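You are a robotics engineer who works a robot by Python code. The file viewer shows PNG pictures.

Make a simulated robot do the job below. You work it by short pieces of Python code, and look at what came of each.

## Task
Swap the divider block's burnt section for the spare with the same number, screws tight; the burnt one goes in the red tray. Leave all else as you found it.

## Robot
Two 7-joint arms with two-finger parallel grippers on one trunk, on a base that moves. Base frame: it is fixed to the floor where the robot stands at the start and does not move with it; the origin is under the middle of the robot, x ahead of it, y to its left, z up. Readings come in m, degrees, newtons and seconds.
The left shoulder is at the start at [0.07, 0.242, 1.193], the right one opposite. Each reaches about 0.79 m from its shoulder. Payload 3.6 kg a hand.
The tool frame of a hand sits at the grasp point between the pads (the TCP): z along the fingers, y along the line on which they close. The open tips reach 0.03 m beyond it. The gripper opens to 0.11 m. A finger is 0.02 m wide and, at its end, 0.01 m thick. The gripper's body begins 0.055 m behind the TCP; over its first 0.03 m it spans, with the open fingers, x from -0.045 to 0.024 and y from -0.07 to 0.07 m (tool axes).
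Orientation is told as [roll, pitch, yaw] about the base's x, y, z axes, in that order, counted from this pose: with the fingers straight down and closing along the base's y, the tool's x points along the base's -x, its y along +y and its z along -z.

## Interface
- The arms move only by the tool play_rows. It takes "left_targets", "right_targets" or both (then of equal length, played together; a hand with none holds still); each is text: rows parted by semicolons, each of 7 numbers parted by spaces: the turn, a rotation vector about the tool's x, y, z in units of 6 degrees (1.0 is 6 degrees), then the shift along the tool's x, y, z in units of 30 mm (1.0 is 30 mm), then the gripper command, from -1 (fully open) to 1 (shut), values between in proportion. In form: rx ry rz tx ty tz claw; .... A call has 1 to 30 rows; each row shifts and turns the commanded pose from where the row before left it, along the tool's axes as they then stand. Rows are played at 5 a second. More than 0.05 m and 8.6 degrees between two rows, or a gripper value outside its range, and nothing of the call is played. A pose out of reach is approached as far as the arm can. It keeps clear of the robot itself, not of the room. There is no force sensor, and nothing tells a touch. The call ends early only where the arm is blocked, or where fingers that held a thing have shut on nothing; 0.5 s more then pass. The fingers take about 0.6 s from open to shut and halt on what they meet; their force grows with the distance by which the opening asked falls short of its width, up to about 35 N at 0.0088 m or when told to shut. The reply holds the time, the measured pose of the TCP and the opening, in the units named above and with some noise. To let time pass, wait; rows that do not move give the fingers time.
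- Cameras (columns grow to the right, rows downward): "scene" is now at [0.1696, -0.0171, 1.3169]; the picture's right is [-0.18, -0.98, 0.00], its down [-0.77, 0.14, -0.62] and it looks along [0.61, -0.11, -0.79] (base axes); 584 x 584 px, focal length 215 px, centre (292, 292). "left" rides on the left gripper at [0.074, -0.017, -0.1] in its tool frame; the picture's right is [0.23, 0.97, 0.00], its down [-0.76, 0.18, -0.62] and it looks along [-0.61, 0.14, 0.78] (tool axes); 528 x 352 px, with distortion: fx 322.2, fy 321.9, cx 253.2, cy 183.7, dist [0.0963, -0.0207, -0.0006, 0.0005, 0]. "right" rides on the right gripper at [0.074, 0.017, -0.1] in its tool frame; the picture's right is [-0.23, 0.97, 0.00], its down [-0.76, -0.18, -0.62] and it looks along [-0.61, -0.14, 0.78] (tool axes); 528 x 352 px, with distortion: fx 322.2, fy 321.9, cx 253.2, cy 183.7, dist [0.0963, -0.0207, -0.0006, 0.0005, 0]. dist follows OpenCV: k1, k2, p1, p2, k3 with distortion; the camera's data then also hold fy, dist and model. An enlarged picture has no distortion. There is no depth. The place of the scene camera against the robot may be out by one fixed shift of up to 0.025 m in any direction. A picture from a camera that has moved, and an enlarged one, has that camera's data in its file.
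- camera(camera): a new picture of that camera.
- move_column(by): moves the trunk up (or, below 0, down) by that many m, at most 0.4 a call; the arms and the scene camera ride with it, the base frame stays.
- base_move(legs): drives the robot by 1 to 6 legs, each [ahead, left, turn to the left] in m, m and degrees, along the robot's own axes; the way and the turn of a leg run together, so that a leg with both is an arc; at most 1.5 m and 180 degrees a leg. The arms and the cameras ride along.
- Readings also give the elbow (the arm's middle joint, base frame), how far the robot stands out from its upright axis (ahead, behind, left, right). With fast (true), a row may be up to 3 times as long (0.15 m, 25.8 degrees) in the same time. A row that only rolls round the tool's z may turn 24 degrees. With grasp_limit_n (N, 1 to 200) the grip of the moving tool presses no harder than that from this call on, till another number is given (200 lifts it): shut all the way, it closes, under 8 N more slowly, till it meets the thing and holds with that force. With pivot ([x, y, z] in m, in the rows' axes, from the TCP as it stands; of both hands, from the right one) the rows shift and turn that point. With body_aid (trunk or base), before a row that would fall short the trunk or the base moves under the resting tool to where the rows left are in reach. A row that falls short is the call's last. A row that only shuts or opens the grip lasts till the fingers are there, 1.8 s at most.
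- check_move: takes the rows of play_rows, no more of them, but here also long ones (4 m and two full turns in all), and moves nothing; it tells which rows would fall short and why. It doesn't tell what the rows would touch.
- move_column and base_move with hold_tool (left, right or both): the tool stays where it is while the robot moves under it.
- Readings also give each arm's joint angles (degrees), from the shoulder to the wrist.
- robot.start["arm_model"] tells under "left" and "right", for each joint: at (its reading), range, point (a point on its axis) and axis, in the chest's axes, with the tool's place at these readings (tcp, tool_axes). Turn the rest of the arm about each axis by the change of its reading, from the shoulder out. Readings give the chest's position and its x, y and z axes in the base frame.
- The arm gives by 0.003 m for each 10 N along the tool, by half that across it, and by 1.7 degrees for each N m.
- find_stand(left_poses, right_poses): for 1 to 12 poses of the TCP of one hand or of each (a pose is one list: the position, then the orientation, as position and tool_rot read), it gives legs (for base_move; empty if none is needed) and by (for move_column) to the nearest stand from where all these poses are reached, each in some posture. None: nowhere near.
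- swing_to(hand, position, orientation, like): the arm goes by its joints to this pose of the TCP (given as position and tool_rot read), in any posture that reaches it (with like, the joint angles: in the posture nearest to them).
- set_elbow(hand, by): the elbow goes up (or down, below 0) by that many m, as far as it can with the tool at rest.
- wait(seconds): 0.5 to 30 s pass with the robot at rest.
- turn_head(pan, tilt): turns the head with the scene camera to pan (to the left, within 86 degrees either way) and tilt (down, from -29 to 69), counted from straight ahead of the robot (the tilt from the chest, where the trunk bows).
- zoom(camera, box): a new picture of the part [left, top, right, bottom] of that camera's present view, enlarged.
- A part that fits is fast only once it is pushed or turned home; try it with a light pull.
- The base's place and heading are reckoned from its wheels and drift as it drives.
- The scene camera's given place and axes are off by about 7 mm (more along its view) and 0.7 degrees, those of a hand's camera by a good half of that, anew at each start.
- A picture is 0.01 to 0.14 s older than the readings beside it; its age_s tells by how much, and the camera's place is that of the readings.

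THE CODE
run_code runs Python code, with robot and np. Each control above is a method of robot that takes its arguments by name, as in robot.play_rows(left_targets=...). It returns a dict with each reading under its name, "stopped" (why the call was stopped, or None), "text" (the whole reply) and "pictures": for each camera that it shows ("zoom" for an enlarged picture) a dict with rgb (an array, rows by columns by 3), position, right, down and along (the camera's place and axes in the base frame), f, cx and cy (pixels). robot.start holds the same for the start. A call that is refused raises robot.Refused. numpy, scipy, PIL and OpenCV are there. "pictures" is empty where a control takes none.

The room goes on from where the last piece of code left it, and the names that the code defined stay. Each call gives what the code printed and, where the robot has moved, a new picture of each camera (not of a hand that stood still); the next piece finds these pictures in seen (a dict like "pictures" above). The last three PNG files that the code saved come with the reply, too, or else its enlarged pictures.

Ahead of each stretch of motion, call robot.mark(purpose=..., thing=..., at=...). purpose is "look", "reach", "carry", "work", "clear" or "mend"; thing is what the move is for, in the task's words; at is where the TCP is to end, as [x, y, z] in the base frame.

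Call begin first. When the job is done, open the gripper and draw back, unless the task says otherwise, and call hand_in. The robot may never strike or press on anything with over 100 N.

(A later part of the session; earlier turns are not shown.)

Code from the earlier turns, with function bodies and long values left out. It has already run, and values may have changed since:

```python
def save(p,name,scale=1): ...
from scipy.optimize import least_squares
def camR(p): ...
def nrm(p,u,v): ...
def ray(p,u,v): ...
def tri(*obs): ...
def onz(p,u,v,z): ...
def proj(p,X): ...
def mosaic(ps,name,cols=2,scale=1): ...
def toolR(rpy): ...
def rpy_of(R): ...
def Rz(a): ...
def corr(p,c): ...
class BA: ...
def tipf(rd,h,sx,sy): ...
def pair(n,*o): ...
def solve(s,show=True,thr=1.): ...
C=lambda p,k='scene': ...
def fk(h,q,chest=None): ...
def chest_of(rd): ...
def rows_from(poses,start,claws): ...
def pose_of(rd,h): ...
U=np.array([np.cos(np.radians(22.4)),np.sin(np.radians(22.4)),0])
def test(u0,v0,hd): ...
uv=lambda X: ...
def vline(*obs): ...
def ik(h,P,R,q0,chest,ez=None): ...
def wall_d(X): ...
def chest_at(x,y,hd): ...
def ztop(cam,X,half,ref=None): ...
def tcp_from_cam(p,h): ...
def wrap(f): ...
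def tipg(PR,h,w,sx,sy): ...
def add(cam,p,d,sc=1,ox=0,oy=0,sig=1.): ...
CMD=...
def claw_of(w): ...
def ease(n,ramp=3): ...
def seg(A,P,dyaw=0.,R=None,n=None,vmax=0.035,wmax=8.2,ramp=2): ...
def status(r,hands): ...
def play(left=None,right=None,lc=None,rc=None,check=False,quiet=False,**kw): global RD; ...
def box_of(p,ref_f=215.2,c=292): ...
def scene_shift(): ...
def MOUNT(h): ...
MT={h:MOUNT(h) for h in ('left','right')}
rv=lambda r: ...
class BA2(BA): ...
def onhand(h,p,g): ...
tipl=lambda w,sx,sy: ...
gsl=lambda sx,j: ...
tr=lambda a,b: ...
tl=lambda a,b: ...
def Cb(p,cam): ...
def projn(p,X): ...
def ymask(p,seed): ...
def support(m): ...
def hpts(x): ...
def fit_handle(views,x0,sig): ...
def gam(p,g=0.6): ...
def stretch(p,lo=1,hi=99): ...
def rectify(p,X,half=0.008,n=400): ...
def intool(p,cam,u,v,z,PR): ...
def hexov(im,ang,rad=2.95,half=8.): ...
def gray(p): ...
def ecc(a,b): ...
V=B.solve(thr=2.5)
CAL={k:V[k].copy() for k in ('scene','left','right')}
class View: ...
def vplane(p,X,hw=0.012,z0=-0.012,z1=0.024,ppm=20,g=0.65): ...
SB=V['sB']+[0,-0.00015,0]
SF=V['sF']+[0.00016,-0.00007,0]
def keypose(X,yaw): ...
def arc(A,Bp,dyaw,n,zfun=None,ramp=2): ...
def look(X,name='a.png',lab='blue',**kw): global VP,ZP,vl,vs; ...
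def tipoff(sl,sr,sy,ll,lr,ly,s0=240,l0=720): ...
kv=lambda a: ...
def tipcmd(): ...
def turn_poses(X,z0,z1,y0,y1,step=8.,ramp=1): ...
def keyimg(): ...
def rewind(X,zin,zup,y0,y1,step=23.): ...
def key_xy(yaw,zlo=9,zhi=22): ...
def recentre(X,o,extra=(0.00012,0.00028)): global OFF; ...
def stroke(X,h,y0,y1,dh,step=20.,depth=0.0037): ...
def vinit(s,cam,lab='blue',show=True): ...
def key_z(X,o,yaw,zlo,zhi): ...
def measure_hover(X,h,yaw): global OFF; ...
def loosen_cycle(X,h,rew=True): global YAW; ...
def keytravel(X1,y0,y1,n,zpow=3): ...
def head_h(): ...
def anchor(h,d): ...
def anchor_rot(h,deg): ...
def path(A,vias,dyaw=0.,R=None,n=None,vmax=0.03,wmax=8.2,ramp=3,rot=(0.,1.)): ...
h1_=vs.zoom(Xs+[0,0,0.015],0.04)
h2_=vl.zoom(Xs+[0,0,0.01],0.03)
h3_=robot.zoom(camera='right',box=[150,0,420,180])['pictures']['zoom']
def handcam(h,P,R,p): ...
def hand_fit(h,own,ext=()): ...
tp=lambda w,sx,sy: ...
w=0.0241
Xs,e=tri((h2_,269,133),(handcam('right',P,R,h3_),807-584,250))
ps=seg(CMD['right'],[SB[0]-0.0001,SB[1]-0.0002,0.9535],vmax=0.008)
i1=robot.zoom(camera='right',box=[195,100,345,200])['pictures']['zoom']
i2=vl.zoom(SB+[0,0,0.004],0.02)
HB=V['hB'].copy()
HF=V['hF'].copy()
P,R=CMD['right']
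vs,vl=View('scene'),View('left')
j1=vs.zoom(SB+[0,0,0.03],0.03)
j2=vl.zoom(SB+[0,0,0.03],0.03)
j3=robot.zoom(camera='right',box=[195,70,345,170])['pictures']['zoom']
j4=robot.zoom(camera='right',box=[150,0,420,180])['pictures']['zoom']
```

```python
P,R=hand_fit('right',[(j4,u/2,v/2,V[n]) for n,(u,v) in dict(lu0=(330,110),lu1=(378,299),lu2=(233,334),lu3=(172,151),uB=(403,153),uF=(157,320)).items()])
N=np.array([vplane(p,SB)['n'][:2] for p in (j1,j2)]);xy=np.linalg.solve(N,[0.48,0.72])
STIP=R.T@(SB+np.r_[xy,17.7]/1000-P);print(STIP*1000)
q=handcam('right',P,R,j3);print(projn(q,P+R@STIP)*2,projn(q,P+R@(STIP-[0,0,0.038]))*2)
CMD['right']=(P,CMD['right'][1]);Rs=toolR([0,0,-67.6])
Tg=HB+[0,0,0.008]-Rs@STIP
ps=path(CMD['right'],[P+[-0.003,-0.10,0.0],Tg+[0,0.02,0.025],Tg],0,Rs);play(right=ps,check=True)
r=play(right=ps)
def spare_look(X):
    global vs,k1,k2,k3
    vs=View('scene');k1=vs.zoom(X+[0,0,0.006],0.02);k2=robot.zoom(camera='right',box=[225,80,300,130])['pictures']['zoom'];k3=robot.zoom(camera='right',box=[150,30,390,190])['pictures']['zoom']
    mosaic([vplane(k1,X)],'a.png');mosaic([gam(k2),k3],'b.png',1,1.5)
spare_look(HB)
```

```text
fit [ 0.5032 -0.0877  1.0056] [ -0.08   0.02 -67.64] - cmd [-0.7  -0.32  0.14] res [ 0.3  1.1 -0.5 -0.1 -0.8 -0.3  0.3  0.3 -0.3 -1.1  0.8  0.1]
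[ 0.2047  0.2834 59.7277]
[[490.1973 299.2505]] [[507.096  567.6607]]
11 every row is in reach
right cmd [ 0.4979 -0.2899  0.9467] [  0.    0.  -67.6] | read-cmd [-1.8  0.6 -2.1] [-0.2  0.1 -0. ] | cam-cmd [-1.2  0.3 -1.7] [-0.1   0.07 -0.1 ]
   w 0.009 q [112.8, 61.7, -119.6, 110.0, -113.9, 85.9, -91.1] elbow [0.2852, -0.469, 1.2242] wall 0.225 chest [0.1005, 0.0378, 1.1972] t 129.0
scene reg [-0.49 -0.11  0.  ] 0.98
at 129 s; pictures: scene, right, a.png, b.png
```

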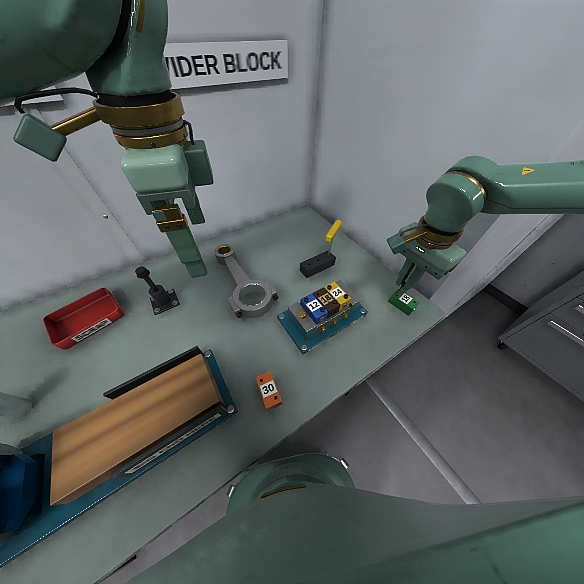

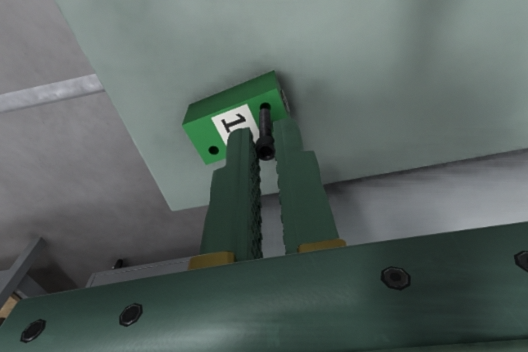

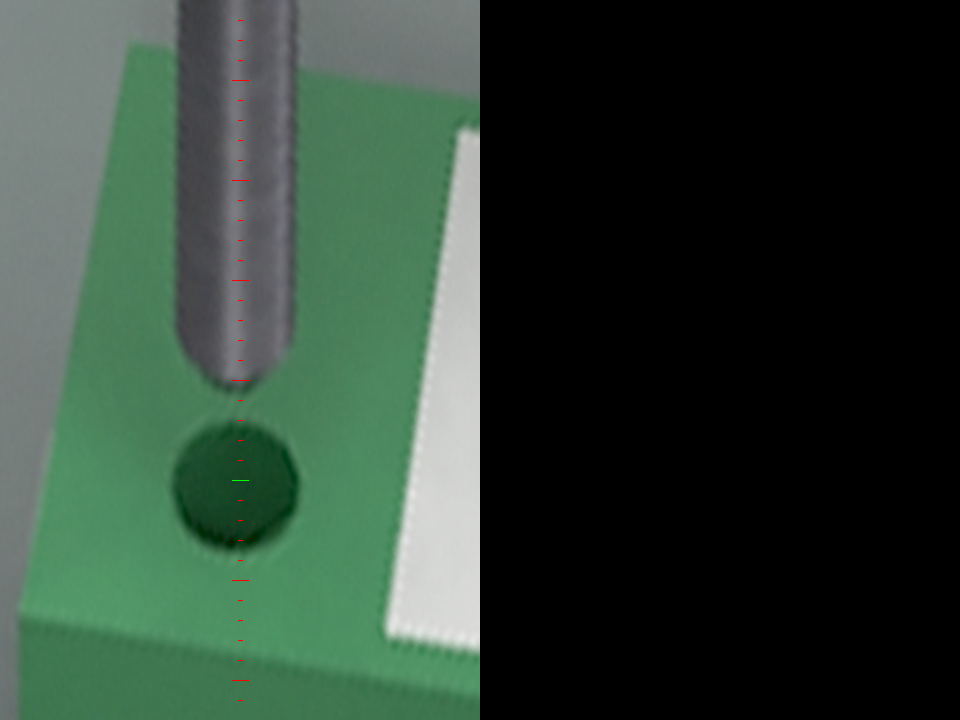

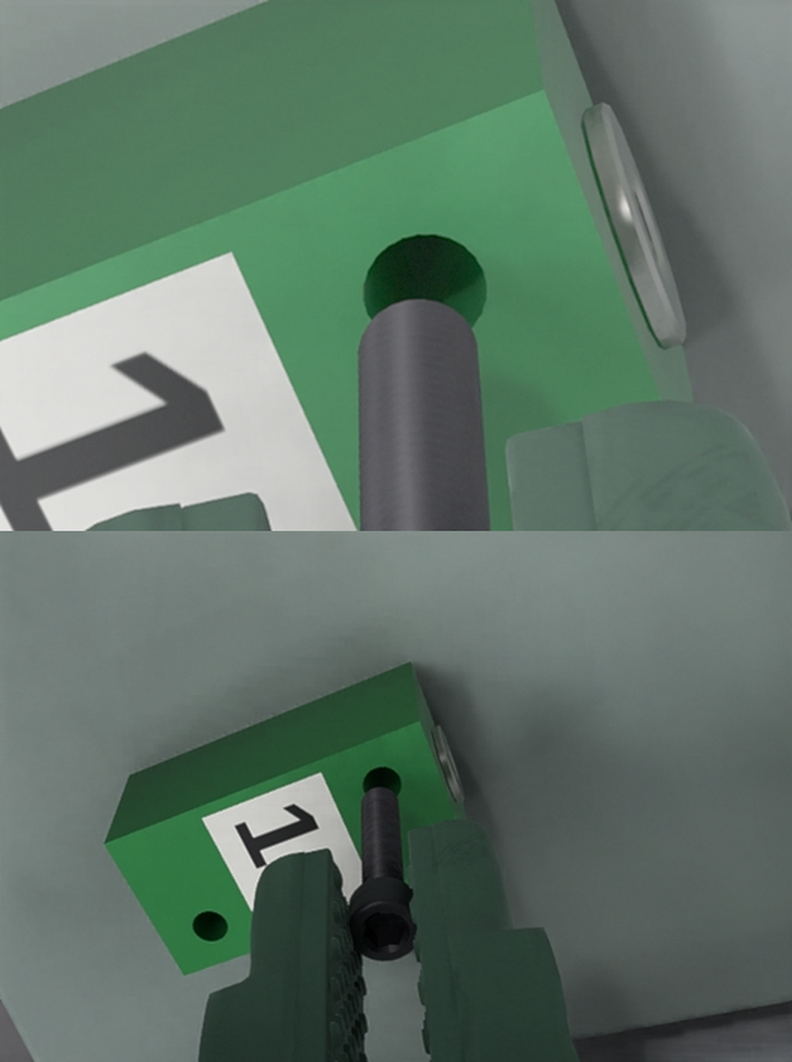

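```python
def vp_point(p,X,col,row,z1=0.024,hw=0.012):
    d=np.array(X)-p['position'];n=np.array([d[1],-d[0],0]);n/=np.linalg.norm(n)
    return projn(p,X+n*(col/20000-hw)+[0,0,z1-row/20000])[0]
def rel_offset(X,views):
    """views: (picture, pixel of the hole, pixel of the tip) -> tip minus hole"""
    f=lambda d:np.concatenate([((projn(p,X+d/1000)-projn(p,X))[0]-(np.array(t)-np.array(h_)))/p['f']*np.linalg.norm(X-p['position'])*1000 for p,h_,t in views])
    o=least_squares(f,np.zeros(3));print('tip-hole',o.x.round(2),'res',o.fun.round(2));return o.x/1000
P,R=hand_fit('right',[(k3,u/1.5,(v-531)/1.5,V[n]) for n,(u,v) in dict(hF=(210,926),g0=(104,842),g1=(185,975),g3=(420,721),g5=(411,662),g4=(130,775),lg0=(321,773),lg3=(202,818)).items()]+[(k2,425/1.5,292/1.5,HB)])
print((P+R@STIP-HB)*1000)
q=handcam('right',P,R,k2);tpx=projn(q,P+R@STIP)[0];print(tpx*1.5)
d=rel_offset(HB,[(k1,vp_point(k1,HB,236.5,487),vp_point(k1,HB,235,338)),(q,(425/1.5,292/1.5),tpx)])
```

```text
fit [ 0.4972 -0.2896  0.9456] [ -0.11  -0.07 -67.68] - cmd [-0.65  0.37 -1.12] res [ 0.1  0.1  0.3  0.9 -0.4  0.5 -0.4  0.1 -0.  -0.2 -0.1 -0.4 -0.1 -0.3  0.1 -0.2  0.3 -0.2]
[-0.727   0.2643  6.8801]
[416.3533 343.5948]
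tip-hole [-0.94  1.24  8.96] res [-0.03 -0.   -0.02  0.03]
at 129 s; pictures: none, as the robot has not moved
```

```python
d=np.array([-0.83,0.75,7.9])/1000
CMD['right']=(HB+d-Rs@STIP,Rs)
r=play(right=seg(CMD['right'],HB+[0,0,0.0015]-Rs@STIP,n=3))
spare_look(HB)
```

```text
right cmd [ 0.4979 -0.2899  0.9402] [  0.    0.  -67.6] | read-cmd [ 0.4 -0.2 -0.3] [-0.1  0.1 -0. ] | cam-cmd [ 0.8 -0.1  0.3] [-0.14  0.02 -0.12]
   w 0.009 q [112.0, 61.6, -119.6, 109.5, -114.1, 85.1, -90.9] elbow [0.2866, -0.466, 1.223] wall 0.223 chest [0.1004, 0.0378, 1.1973] t 129.9
scene reg [-0.46 -0.08  0.  ] 0.98
at 130 s; pictures: scene, right, a.png, b.png
```

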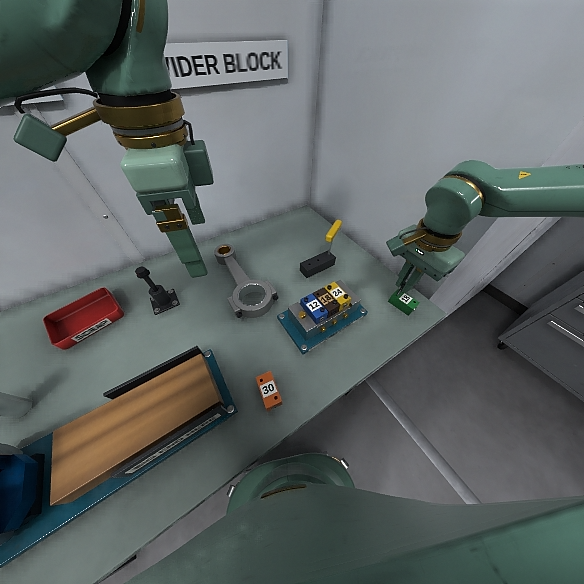

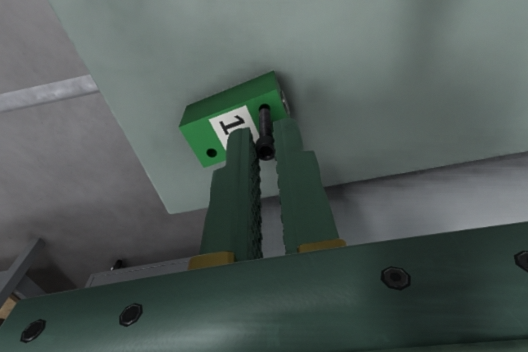

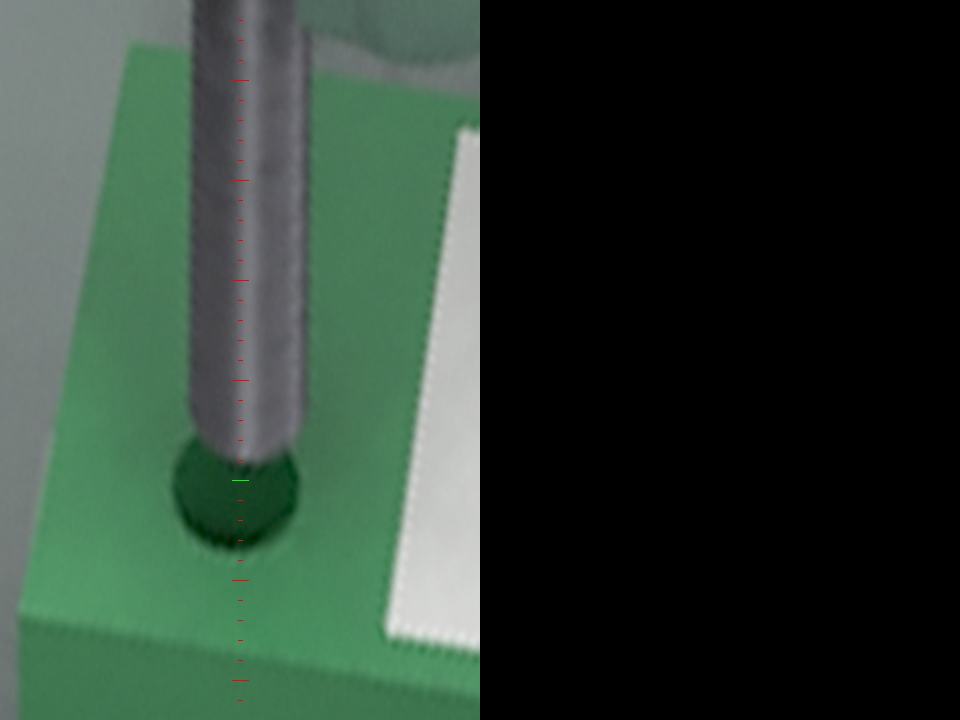

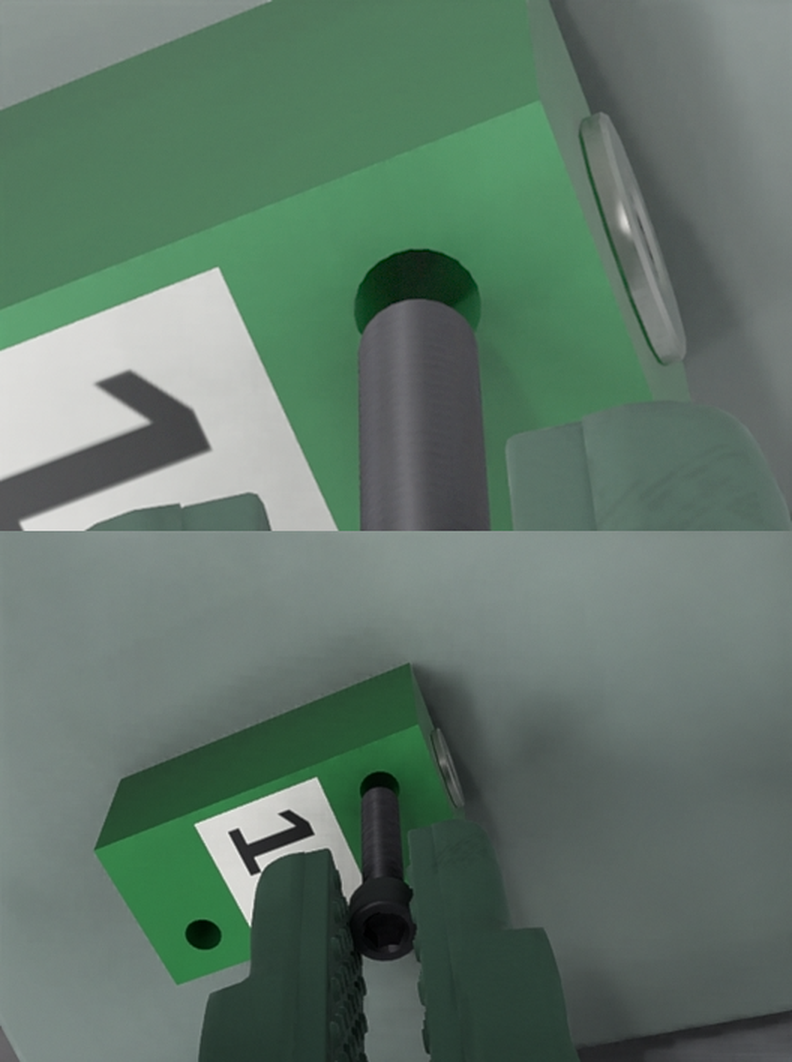

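```python
P,R=hand_fit('right',[(k3,u/1.5,(v-531)/1.5,V[n]) for n,(u,v) in dict(hF=(203,934),g0=(94,850),g1=(177,985),g3=(419,724),g5=(410,662),g4=(121,778),lg0=(317,777),lg3=(195,825)).items()]+[(k2,417.5/1.5,309/1.5,HB)])
print((P+R@STIP-HB)*1000)
q=handcam('right',P,R,k2);tpx=projn(q,P+R@STIP)[0]
d=rel_offset(HB,[(k1,vp_point(k1,HB,236.5,487),vp_point(k1,HB,248.5,465-52)),(q,(417.5/1.5,309/1.5),tpx)])
print(rel_offset(HB,[(k1,vp_point(k1,HB,236.5,487),vp_point(k1,HB,248.5,465-52)),(q,(417.5/1.5,309/1.5),(417.5/1.5,349/1.5))]))
```

```text
fit [ 0.498  -0.291   0.9403] [ -0.09  -0.14 -67.7 ] - cmd [ 0.11 -1.06  0.04] res [ 0.3  0.5  0.2  0.1  0.1  0.1 -0.6  0.3 -0.3  0.5  0.1  0.3 -0.2  0.3 -0.3 -0.8  0.3 -0.5]
[ 0.0808 -1.2279  1.5369]
tip-hole [-0.18 -0.52  3.32] res [-0.18 -0.   -0.12  0.18]
tip-hole [ 0.01 -0.84  3.  ] res [-0.08 -0.   -0.06  0.08]
[ 0.     -0.0008  0.003 ]
at 130 s; pictures: none, as the robot has not moved
```

```python
d=np.array([0.03,-0.95,2.3])/1000
CMD['right']=(HB+d-Rs@STIP,Rs)
r=play(right=[(HB+[0,0,z]-Rs@STIP,Rs) for z in (0.0015,0.0003,-0.001,-0.003,-0.005)])
spare_look(HB)
```

```text
right cmd [ 0.4979 -0.2899  0.9337] [  0.    0.  -67.6] | read-cmd [ 1.7  1.7 -0.1] [-0.1  0.1 -0. ] | cam-cmd [ 0.6  0.9 -1.5] [-0.14  0.09 -0.16]
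   w 0.009 q [110.8, 61.1, -119.6, 109.1, -114.4, 84.0, -90.3] elbow [0.2864, -0.4655, 1.2201] wall 0.223 chest [0.1004, 0.0378, 1.1973] t 131.2
scene reg [-0.47 -0.05  0.  ] 0.99
at 131 s; pictures: scene, right, a.png, b.png
```

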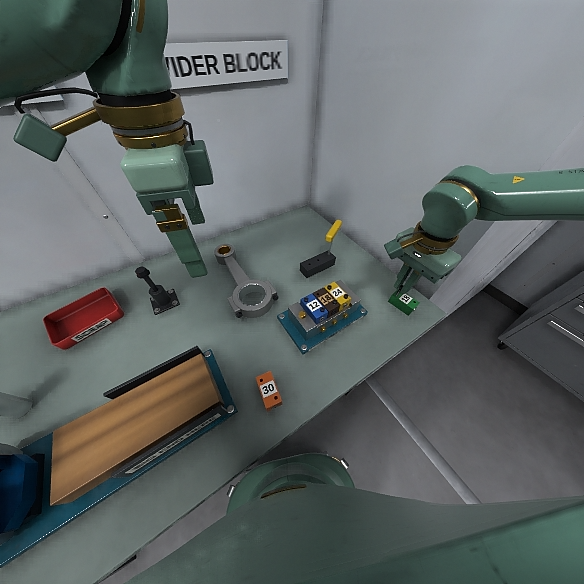

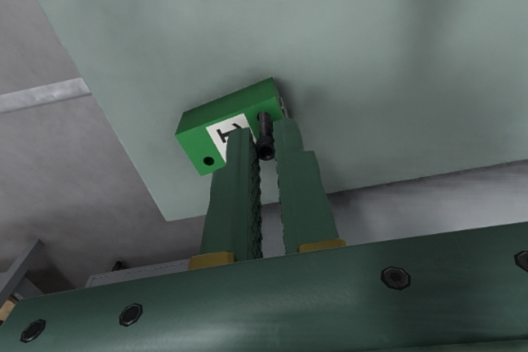

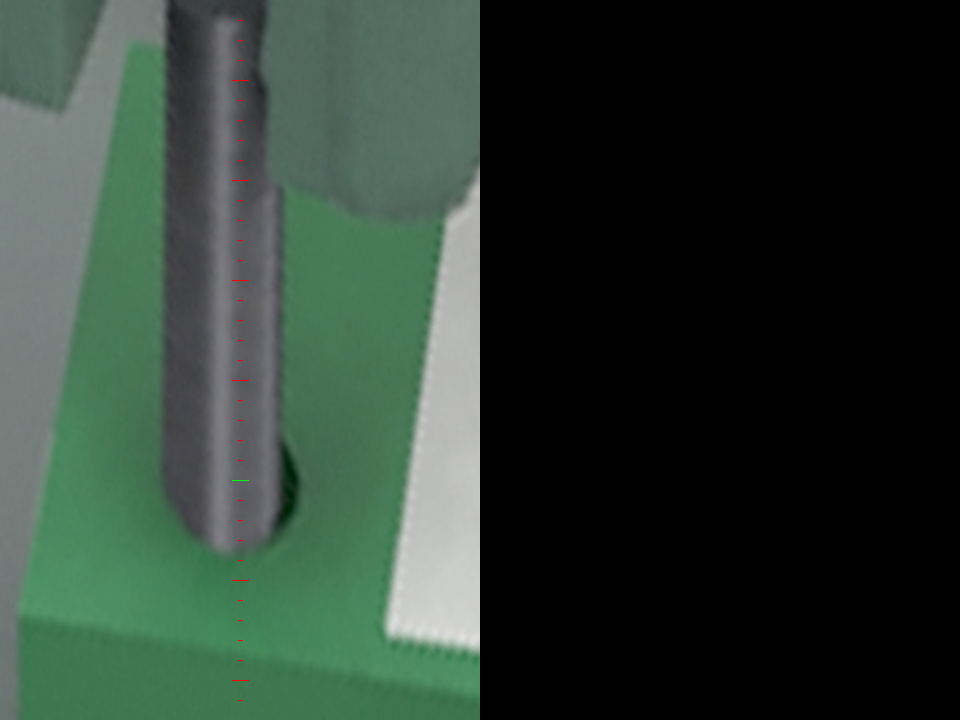

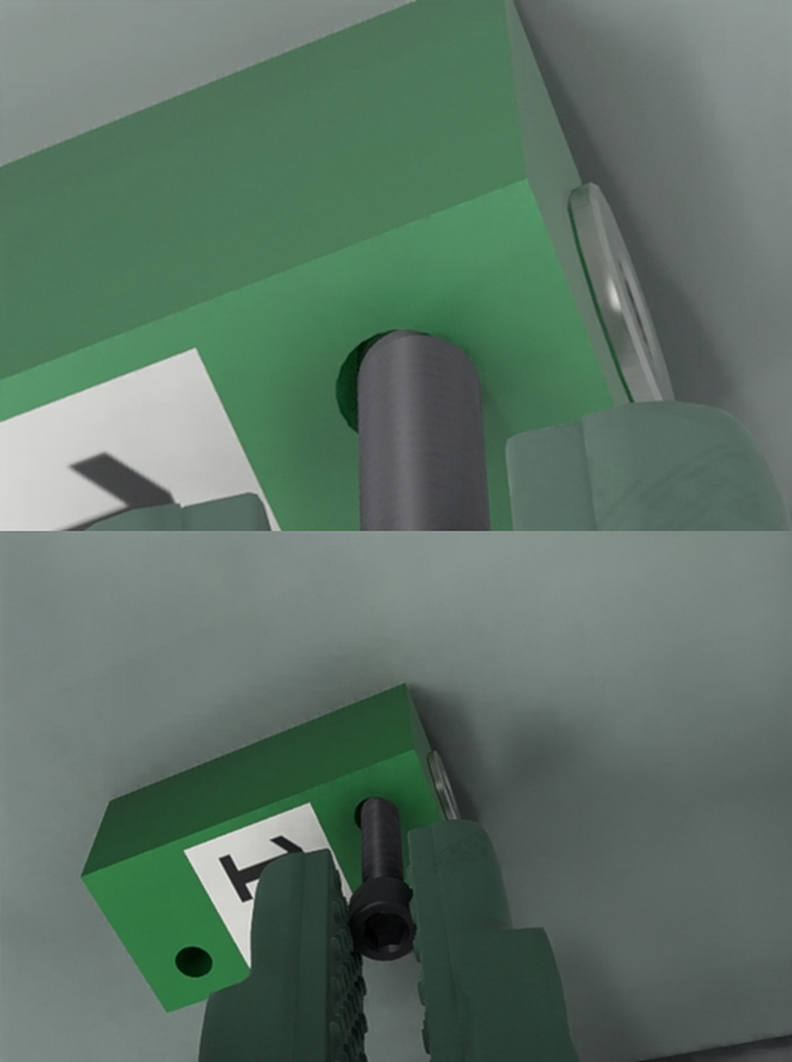

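```python
anchor('right',0.0008*U+[0,0,-0.0005])
r=play(right=[(HB+[0,0,z]-Rs@STIP,Rs) for z in (-0.008,-0.013,-0.019,-0.024,-0.0265)])
l1=robot.zoom(camera='right',box=[150,60,390,220])['pictures']['zoom']
assert abs(r['right_position'][2]-CMD['right'][0][2])<0.003 and r['right_grip_width']>0.008
P,R=CMD['right']
robot.mark(purpose='clear',thing='back screw',at=list(P+[0,0,0.03]))
r=play(right=[(P,R),(P+[0,0,0.003],R),(P+[0,0,0.012],R),(P+[0,0,0.028],R)],rc=claw_of(0.024))
l2=robot.zoom(camera='right',box=[150,40,390,200])['pictures']['zoom'];mosaic([l1,l2],'a.png')
```

```text
right cmd [ 0.4979 -0.2899  0.9122] [  0.    0.  -67.6] | read-cmd [ 1.4  0.3 -0.6] [-0.1  0.1 -0. ] | cam-cmd [ 0.2 -0.1 -1.4] [-0.09  0.04 -0.12]
   w 0.009 q [107.6, 60.6, -119.8, 108.1, -115.3, 80.9, -88.8] elbow [0.291, -0.4626, 1.2108] wall 0.218 chest [0.1004, 0.0378, 1.1973] t 132.6
right cmd [ 0.4979 -0.2899  0.9402] [  0.    0.  -67.6] | read-cmd [ 0.   0.9 -0. ] [-0.1  0.1 -0. ] | cam-cmd [-0.8 -0.2 -1. ] [-0.08  0.1  -0.07]
   w 0.0242 q [111.5, 61.8, -119.1, 109.8, -114.5, 85.3, -90.8] elbow [0.2828, -0.4633, 1.2206] wall 0.226 chest [0.1003, 0.0378, 1.1973] t 134.1
at 134 s; pictures: scene, right, a.png
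```

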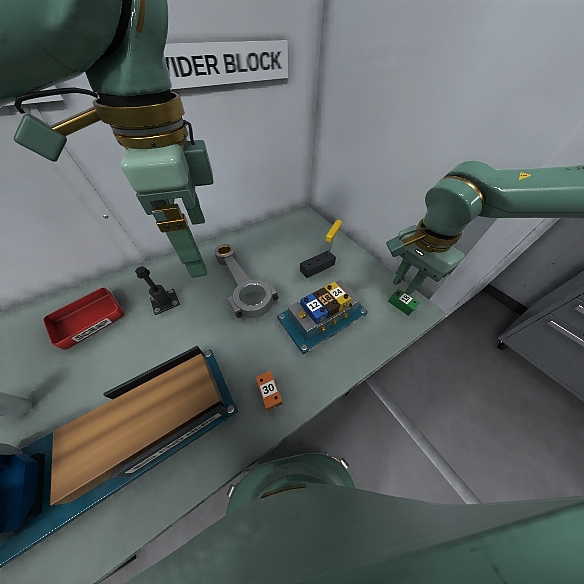

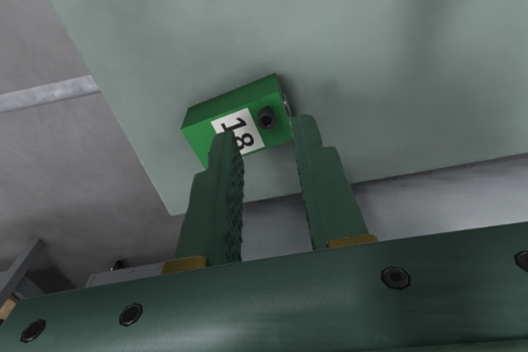

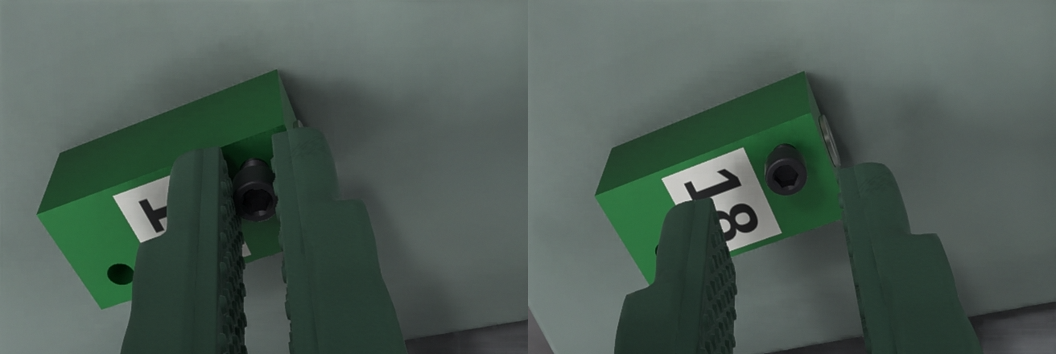

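```python
P0=CMD['right'][0];Tg=np.r_[SF[:2],0.972]
robot.mark(purpose='reach',thing='front screw of the burnt section',at=[SF[0],SF[1],0.9535])
ps=path(CMD['right'],[P0+[-0.006,0.04,0.035],Tg+[0.006,-0.04,0.018],Tg],0,Rs)
r=play(right=ps)
m1=robot.zoom(camera='right',box=[190,0,460,180])['pictures']['zoom'];save(m1,'a.png',2)
```

```text
right cmd [ 0.4732 -0.1149  0.972 ] [  0.    0.  -67.6] | read-cmd [ 1.6 -1.9 -0.7] [ 0.1  0.  -0. ] | cam-cmd [ 0.2 -1.  -1.1] [ 0.15 -0.04 -0.09]
   w 0.0242 q [110.3, 38.6, -110.5, 116.4, -112.9, 88.5, -62.7] elbow [0.3757, -0.3789, 1.2364] wall 0.122 chest [0.0993, 0.0387, 1.195] t 136.6
at 137 s; pictures: scene, right, a.png
```

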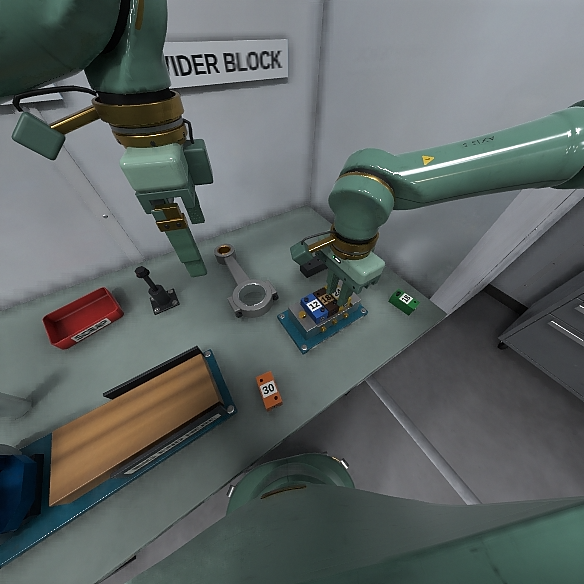

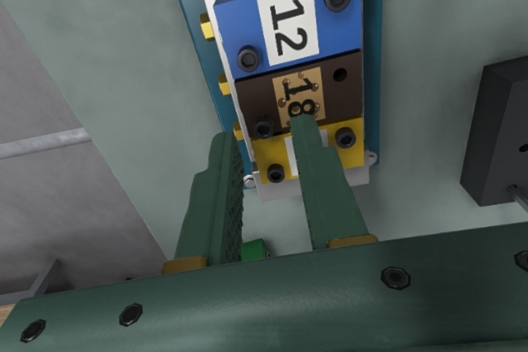

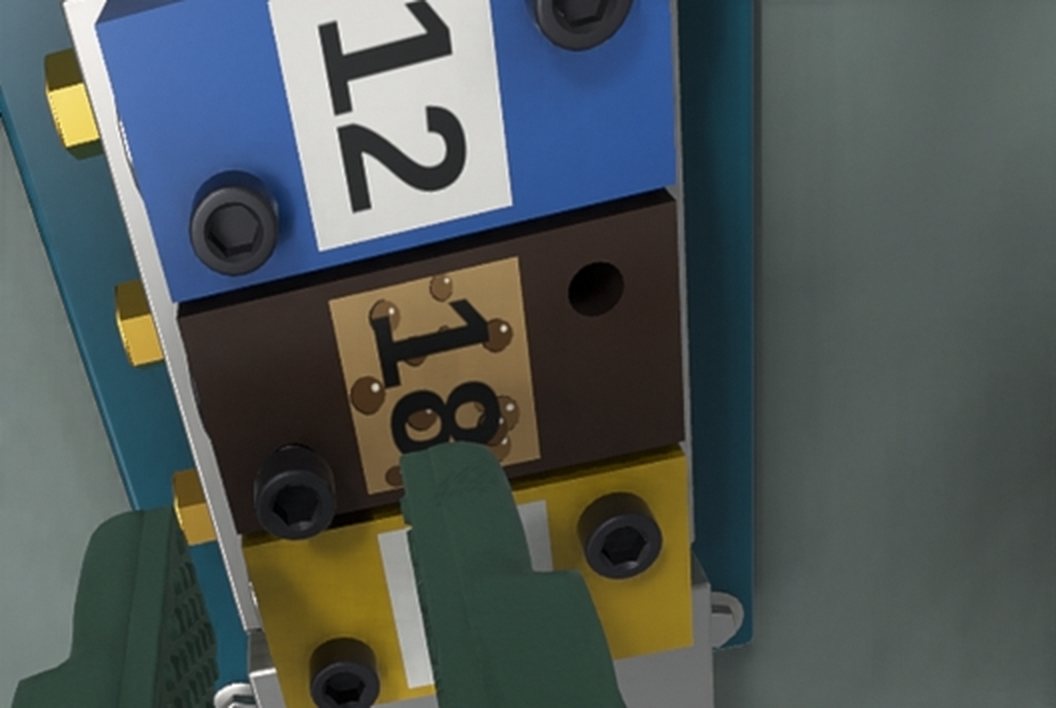

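```python
P,R=hand_fit('right',[(m1,u/2,v/2,V[n]) for n,(u,v) in dict(lu1=(512,204),lu2=(319,252),uF=(233,233),yB=(622,545),yF=(346,688),ly0=(545,500),ly3=(378,533)).items()])
Xs=onz(handcam('right',P,R,m1),295/2,503/2,SF[2]+0.004);print((Xs-SF)*1000)
assert np.linalg.norm(Xs[:2]-SF[:2])<0.0012
CMD['right']=(P,Rs)
ps=seg(CMD['right'],[Xs[0],Xs[1]+0.0002,0.9535],vmax=0.008)
r=play(right=ps+[ps[-1]],rc=[claw_of(0.024)]*(len(ps)-2)+[claw_of(0.02)]*2+[1.0],grasp_limit_n=15)
assert 0.008<r['right_grip_width']<0.0105
robot.mark(purpose='carry',thing='front screw, into the spare section 18',at=[HF[0],HF[1],0.912])
P,R=CMD['right']
r=play(right=[(P+[0,0,d],R) for d in (0.002,0.006,0.012,0.02,0.028,0.036,0.043,0.047,0.049)])
vs,vl=View('scene'),View('left')
j1=vs.zoom(SF+[0,0,0.03],0.03);j2=vl.zoom(SF+[0,0,0.03],0.03);j3=robot.zoom(camera='right',box=[195,70,345,170])['pictures']['zoom']
mosaic([vplane(p,SF,0.012,0.005,0.05) for p in (j1,j2)],'a.png');save(gam(j3),'b.png',2)
j4=robot.zoom(camera='right',box=[150,0,420,180])['pictures']['zoom'];save(j4,'c.png',2)
```

```text
fit [ 0.4738 -0.1159  0.9718] [  0.1    0.11 -67.69] - cmd [ 0.62 -1.03 -0.24] res [-0.3  0.5 -0.7  0.1  0.5 -0.9  0.4 -0.6 -0.6 -0.1  0.9  0.7  0.   0.5]
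[-0.2033 -0.0424  4.    ]
right cmd [ 0.473  -0.1147  0.9535] [  0.    0.  -67.6] | read-cmd [0.1 0.3 0.2] [ 0.2 -0.  -0. ] | cam-cmd [-0.5  1.1 -0.2] [ 0.32  0.05 -0.08]
   w 0.0093 q [107.9, 38.3, -111.2, 116.1, -114.7, 86.6, -61.4] elbow [0.3793, -0.377, 1.2274] wall 0.119 chest [0.0993, 0.039, 1.1951] t 138.7
right cmd [ 0.473  -0.1147  1.0025] [  0.    0.  -67.6] | read-cmd [-1.1  2.2  1.1] [0.2 0.1 0. ] | cam-cmd [0.7 1.  1.6] [0.11 0.1  0.01]
   w 0.0093 q [113.7, 38.9, -108.5, 116.7, -110.0, 91.8, -64.8] elbow [0.3692, -0.3785, 1.2549] wall 0.128 chest [0.0993, 0.0387, 1.195] t 140.8
scene reg [-0.48  0.03  0.  ] 0.99
left reg [-0.01 -0.89  0.  ] 0.99
at 141 s; pictures: scene, right, a.png, b.png, c.png
```

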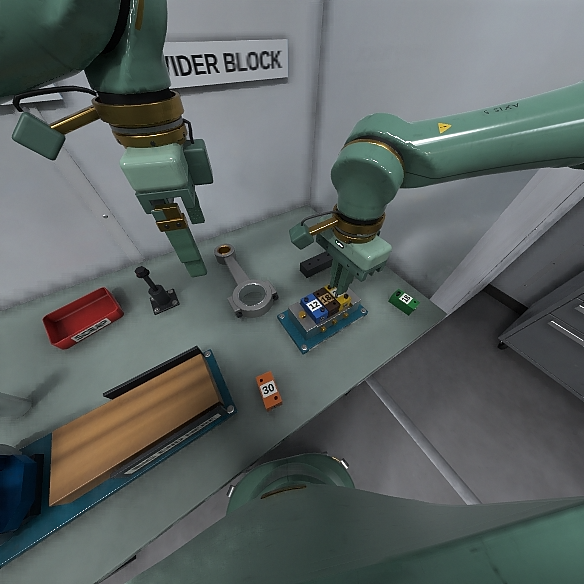

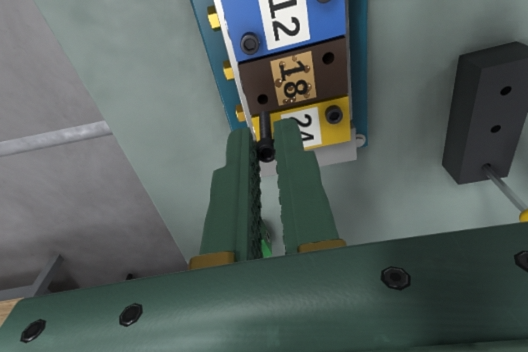

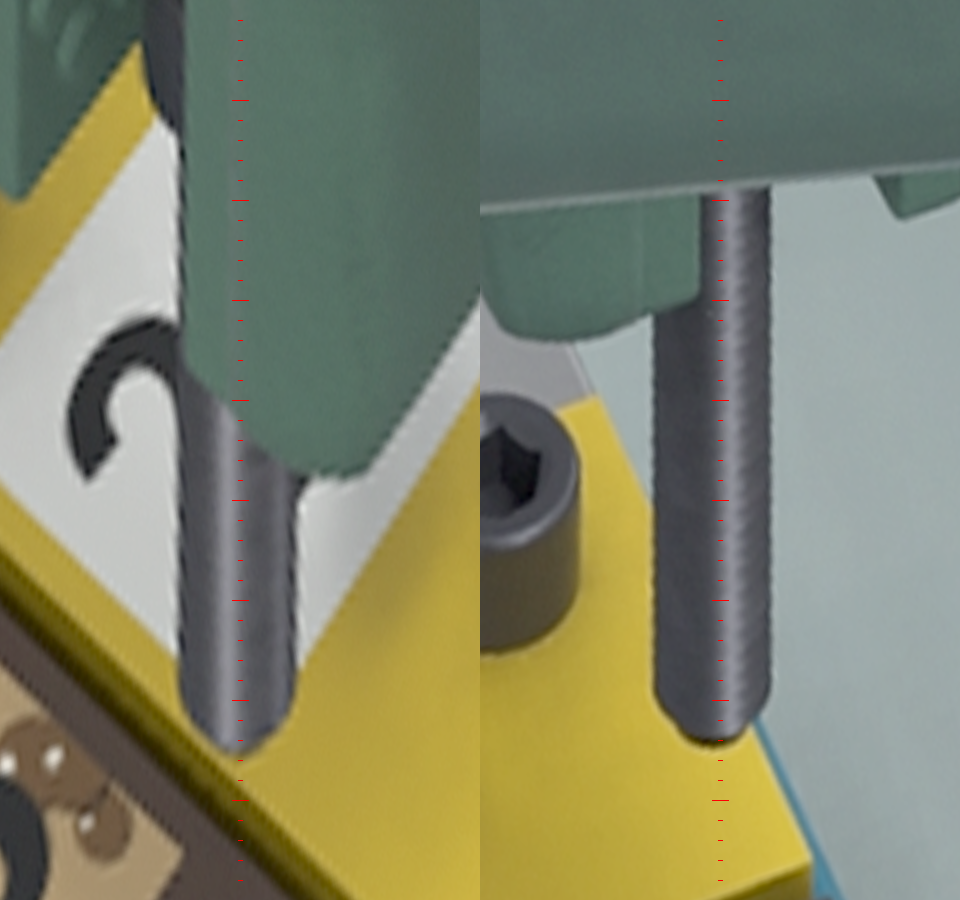

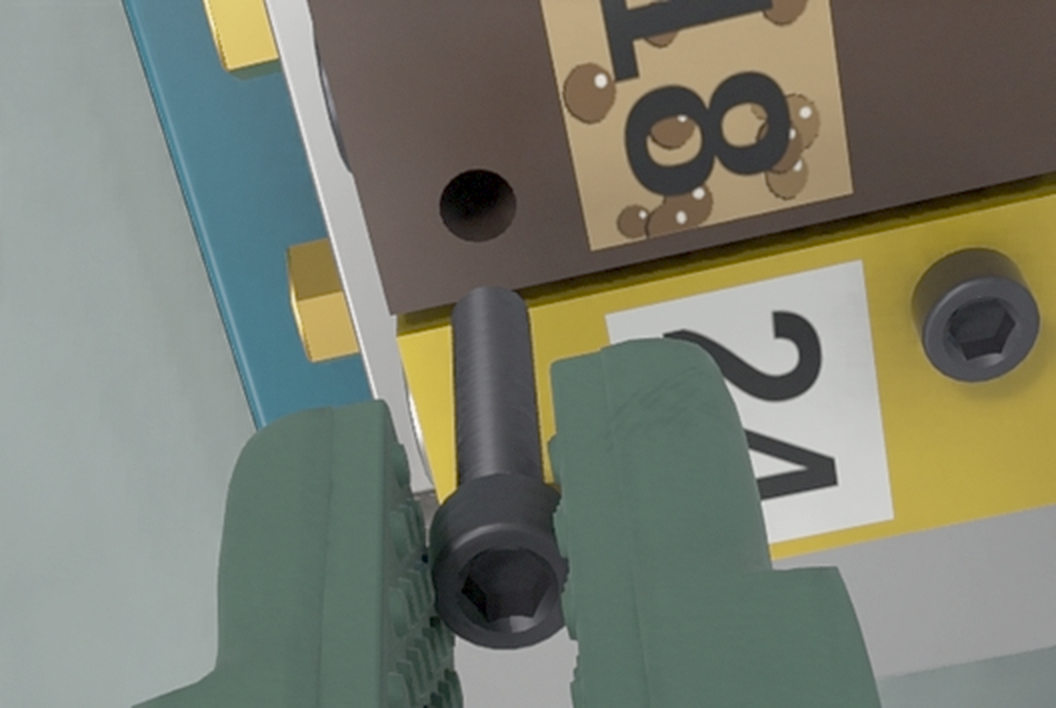

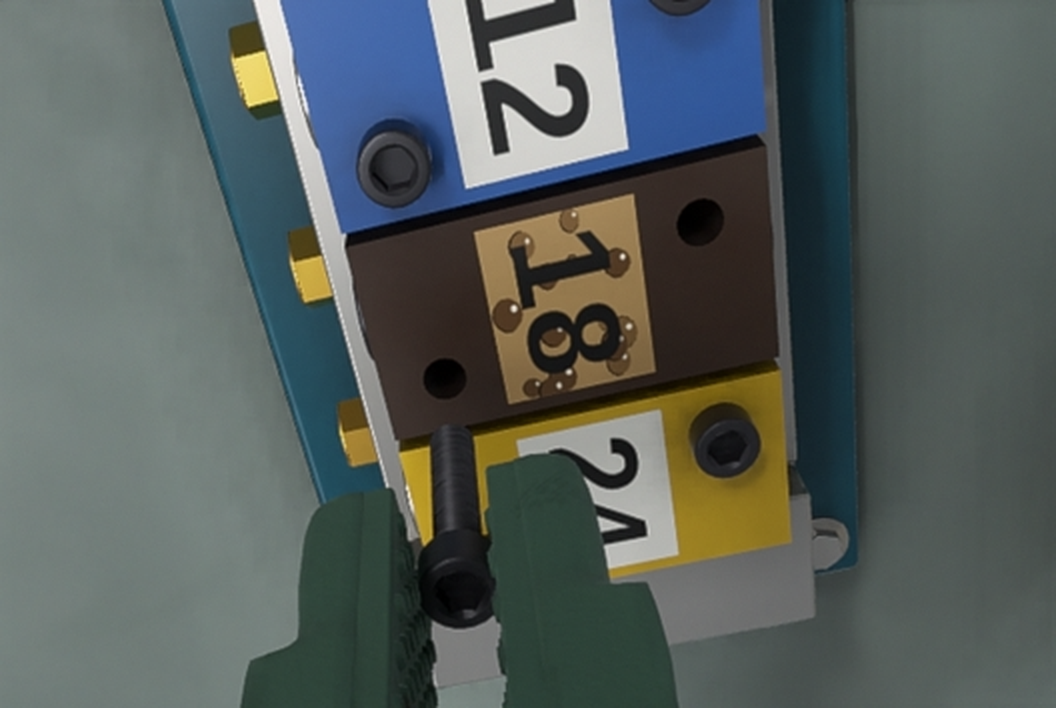

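```python
P,R=hand_fit('right',[(j4,u/2,v/2,V[n]) for n,(u,v) in dict(lu1=(628,149),lu2=(466,189),uF=(393,169),yB=(727,449),ly0=(661,410),ly1=(679,554),ly3=(517,439)).items()])
q4=handcam('right',P,R,j4);ZTOP=V['lu0'][2]-0.0003
BC=np.array([onz(q4,u/2,v/2,ZTOP) for u,v in [(345,247),(765,147),(778,357),(396,440)]]);print('burnt',BC.mean(0),(SB+SF)/2,[onz(q4,u/2,v/2,ZTOP) for u,v in [(700,222),(445,378)]],SB,SF)
N=np.array([vplane(p,SF)['n'][:2] for p in (j1,j2)]);xy=np.linalg.solve(N,[-0.1,-0.38])
STIP=R.T@(SF+np.r_[xy,15.2]/1000-P);print(STIP*1000)
q=handcam('right',P,R,j3);print(projn(q,P+R@STIP)*2,projn(q,P+R@(STIP-[0,0,0.038]))*2)
CMD['right']=(P,Rs)
Tg=HF+[0,0,0.004]-Rs@STIP
ps=path(CMD['right'],[P+[0,-0.10,0.002],Tg+[0,0.015,0.025],Tg],0,Rs,vmax=0.028);ps.append(ps[-1]);play(right=ps,check=True)
r=play(right=ps)
def spare_look(X,box=[190,20,430,180]):
    global vs,k1,k2,k3
    vs=View('scene');k1=vs.zoom(X+[0,0,0.006],0.02);k2=robot.zoom(camera='right',box=[225,80,300,130])['pictures']['zoom'];k3=robot.zoom(camera='right',box=box)['pictures']['zoom']
    mosaic([vplane(k1,X)],'a.png',1);mosaic([gam(k2),k3],'b.png',1,1.5)
spare_look(HF)
```

```text
fit [ 0.4733 -0.1138  1.003 ] [ -0.06   0.14 -67.58] - cmd [0.29 0.87 0.54] res [-0.2  0.2 -0.6  0.3  0.8  0.3 -0.3 -1.6  0.4  0.2 -0.4  0.3  0.1  0.1]
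burnt [ 0.4884 -0.101   0.9228] [ 0.4886 -0.101   0.9282] [array([ 0.5038, -0.087 ,  0.9228]), array([ 0.4731, -0.1148,  0.9228])] [ 0.504  -0.0871  0.9282] [ 0.4732 -0.1149  0.9282]
[-1.2992 -0.0881 59.602 ]
[[489.6587 318.7047]] [[506.3454 589.5547]]
13 every row is in reach
right cmd [ 0.4716 -0.3204  0.9426] [  0.    0.  -67.6] | read-cmd [-0.7 -1.1 -1.5] [ 0.3  0.1 -0.1] | cam-cmd [-0.2 -1.1 -0.7] [ 0.25  0.16 -0.05]
   w 0.0093 q [115.1, 69.6, -122.2, 114.0, -116.1, 86.6, -94.9] elbow [0.2471, -0.4878, 1.214] wall 0.268 chest [0.099, 0.0385, 1.1955] t 143.5
scene reg [-0.46  0.17  0.  ] 0.99
at 144 s; pictures: scene, right, a.png, b.png
```

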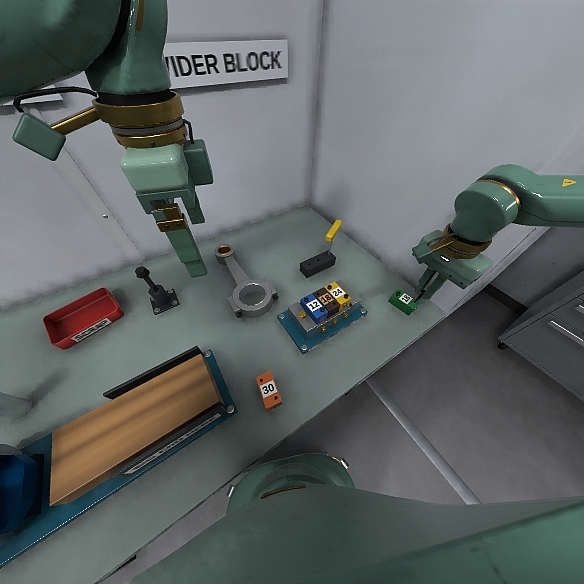

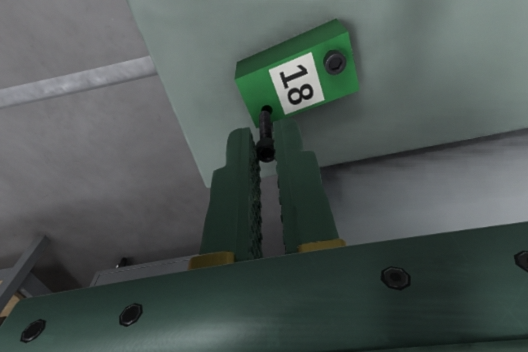

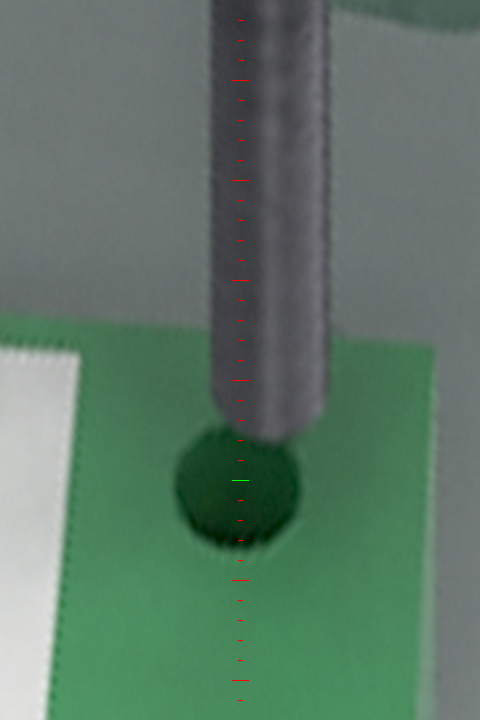

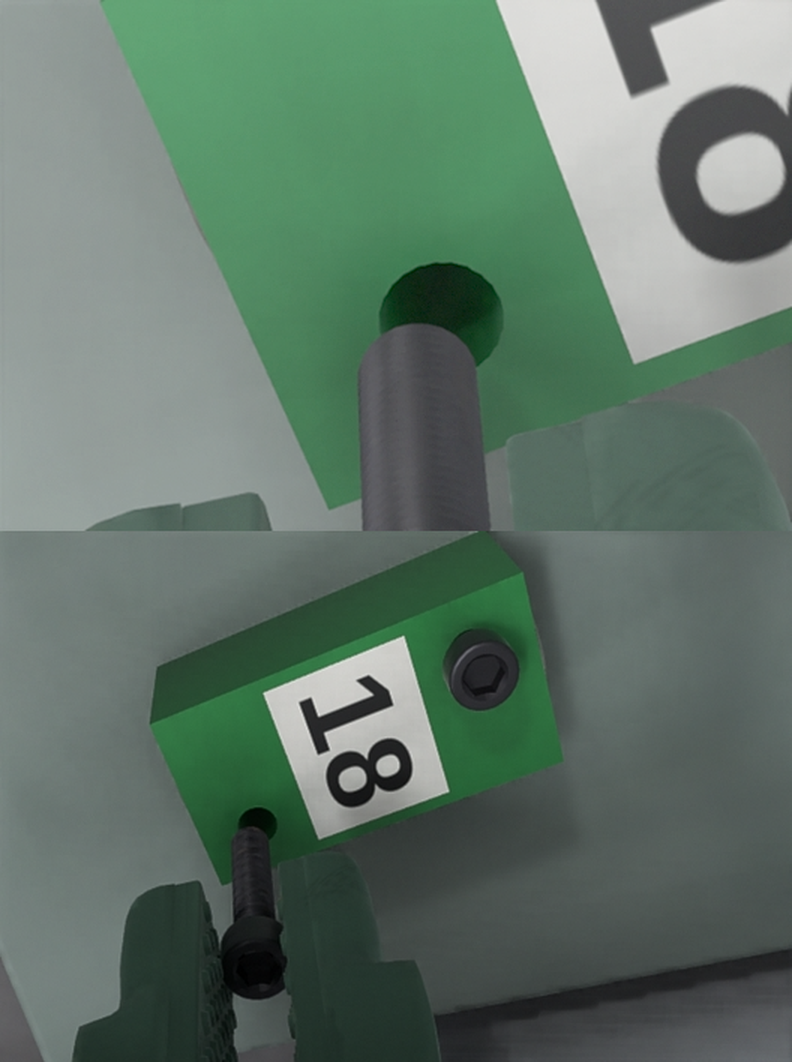

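```python
P,R=hand_fit('right',[(k3,u/1.5,(v-531)/1.5,V[n]) for n,(u,v) in dict(g0=(150,724),g1=(222,885),g2=(564,760),g3=(523,572),g4=(157,667),lg0=(404,636),lg1=(449,792),lg2=(319,839),lg3=(263,692)).items()]+[(k2,441/1.5,321/1.5,HF)])
d1=P+R@STIP-HF;print(d1*1000)
q=handcam('right',P,R,k2);print(projn(q,P+R@STIP)*1.5)
d2=rel_offset(HF,[(k1,vp_point(k1,HF,238,486),vp_point(k1,HF,269.5,444-52)),(q,(441/1.5,321/1.5),(417/1.5,371/1.5))])
d=(d1+d2)/2
assert np.linalg.norm((d1-d2)[:2])<0.001
CMD['right']=(HF+d-Rs@STIP,Rs)
r=play(right=[(HF+[0,0,z]-Rs@STIP,Rs) for z in (0.0025,0.001,-0.0005,-0.0025,-0.004)])
spare_look(HF)
```

```text
fit [ 0.4706 -0.322   0.9424] [ -0.05   0.3  -67.66] - cmd [-1.03 -1.55 -0.16] res [-0.1 -0.   0.1  0.6  0.3  0.2 -0.3 -0.1  0.3 -0.6 -0.2 -0.1 -0.   0.6 -0.3  0.2  0.2 -0.1 -0.1 -0.3]
[-1.1954 -1.284   3.8319]
[[415.5468 372.7287]]
tip-hole [-1.31 -0.77  4.79] res [-0.08 -0.01 -0.07  0.07]
right cmd [ 0.4716 -0.3204  0.9346] [  0.    0.  -67.6] | read-cmd [ 0.5  0.  -2.8] [ 0.1  0.  -0. ] | cam-cmd [-0.1  0.1 -2.1] [ 0.3   0.11 -0.01]
   w 0.0093 q [113.5, 68.8, -122.2, 113.4, -116.3, 84.9, -93.9] elbow [0.2532, -0.486, 1.2141] wall 0.261 chest [0.0991, 0.0386, 1.1955] t 144.9
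scene reg [-0.44  0.1   0.  ] 0.99
at 145 s; pictures: scene, right, a.png, b.png
```

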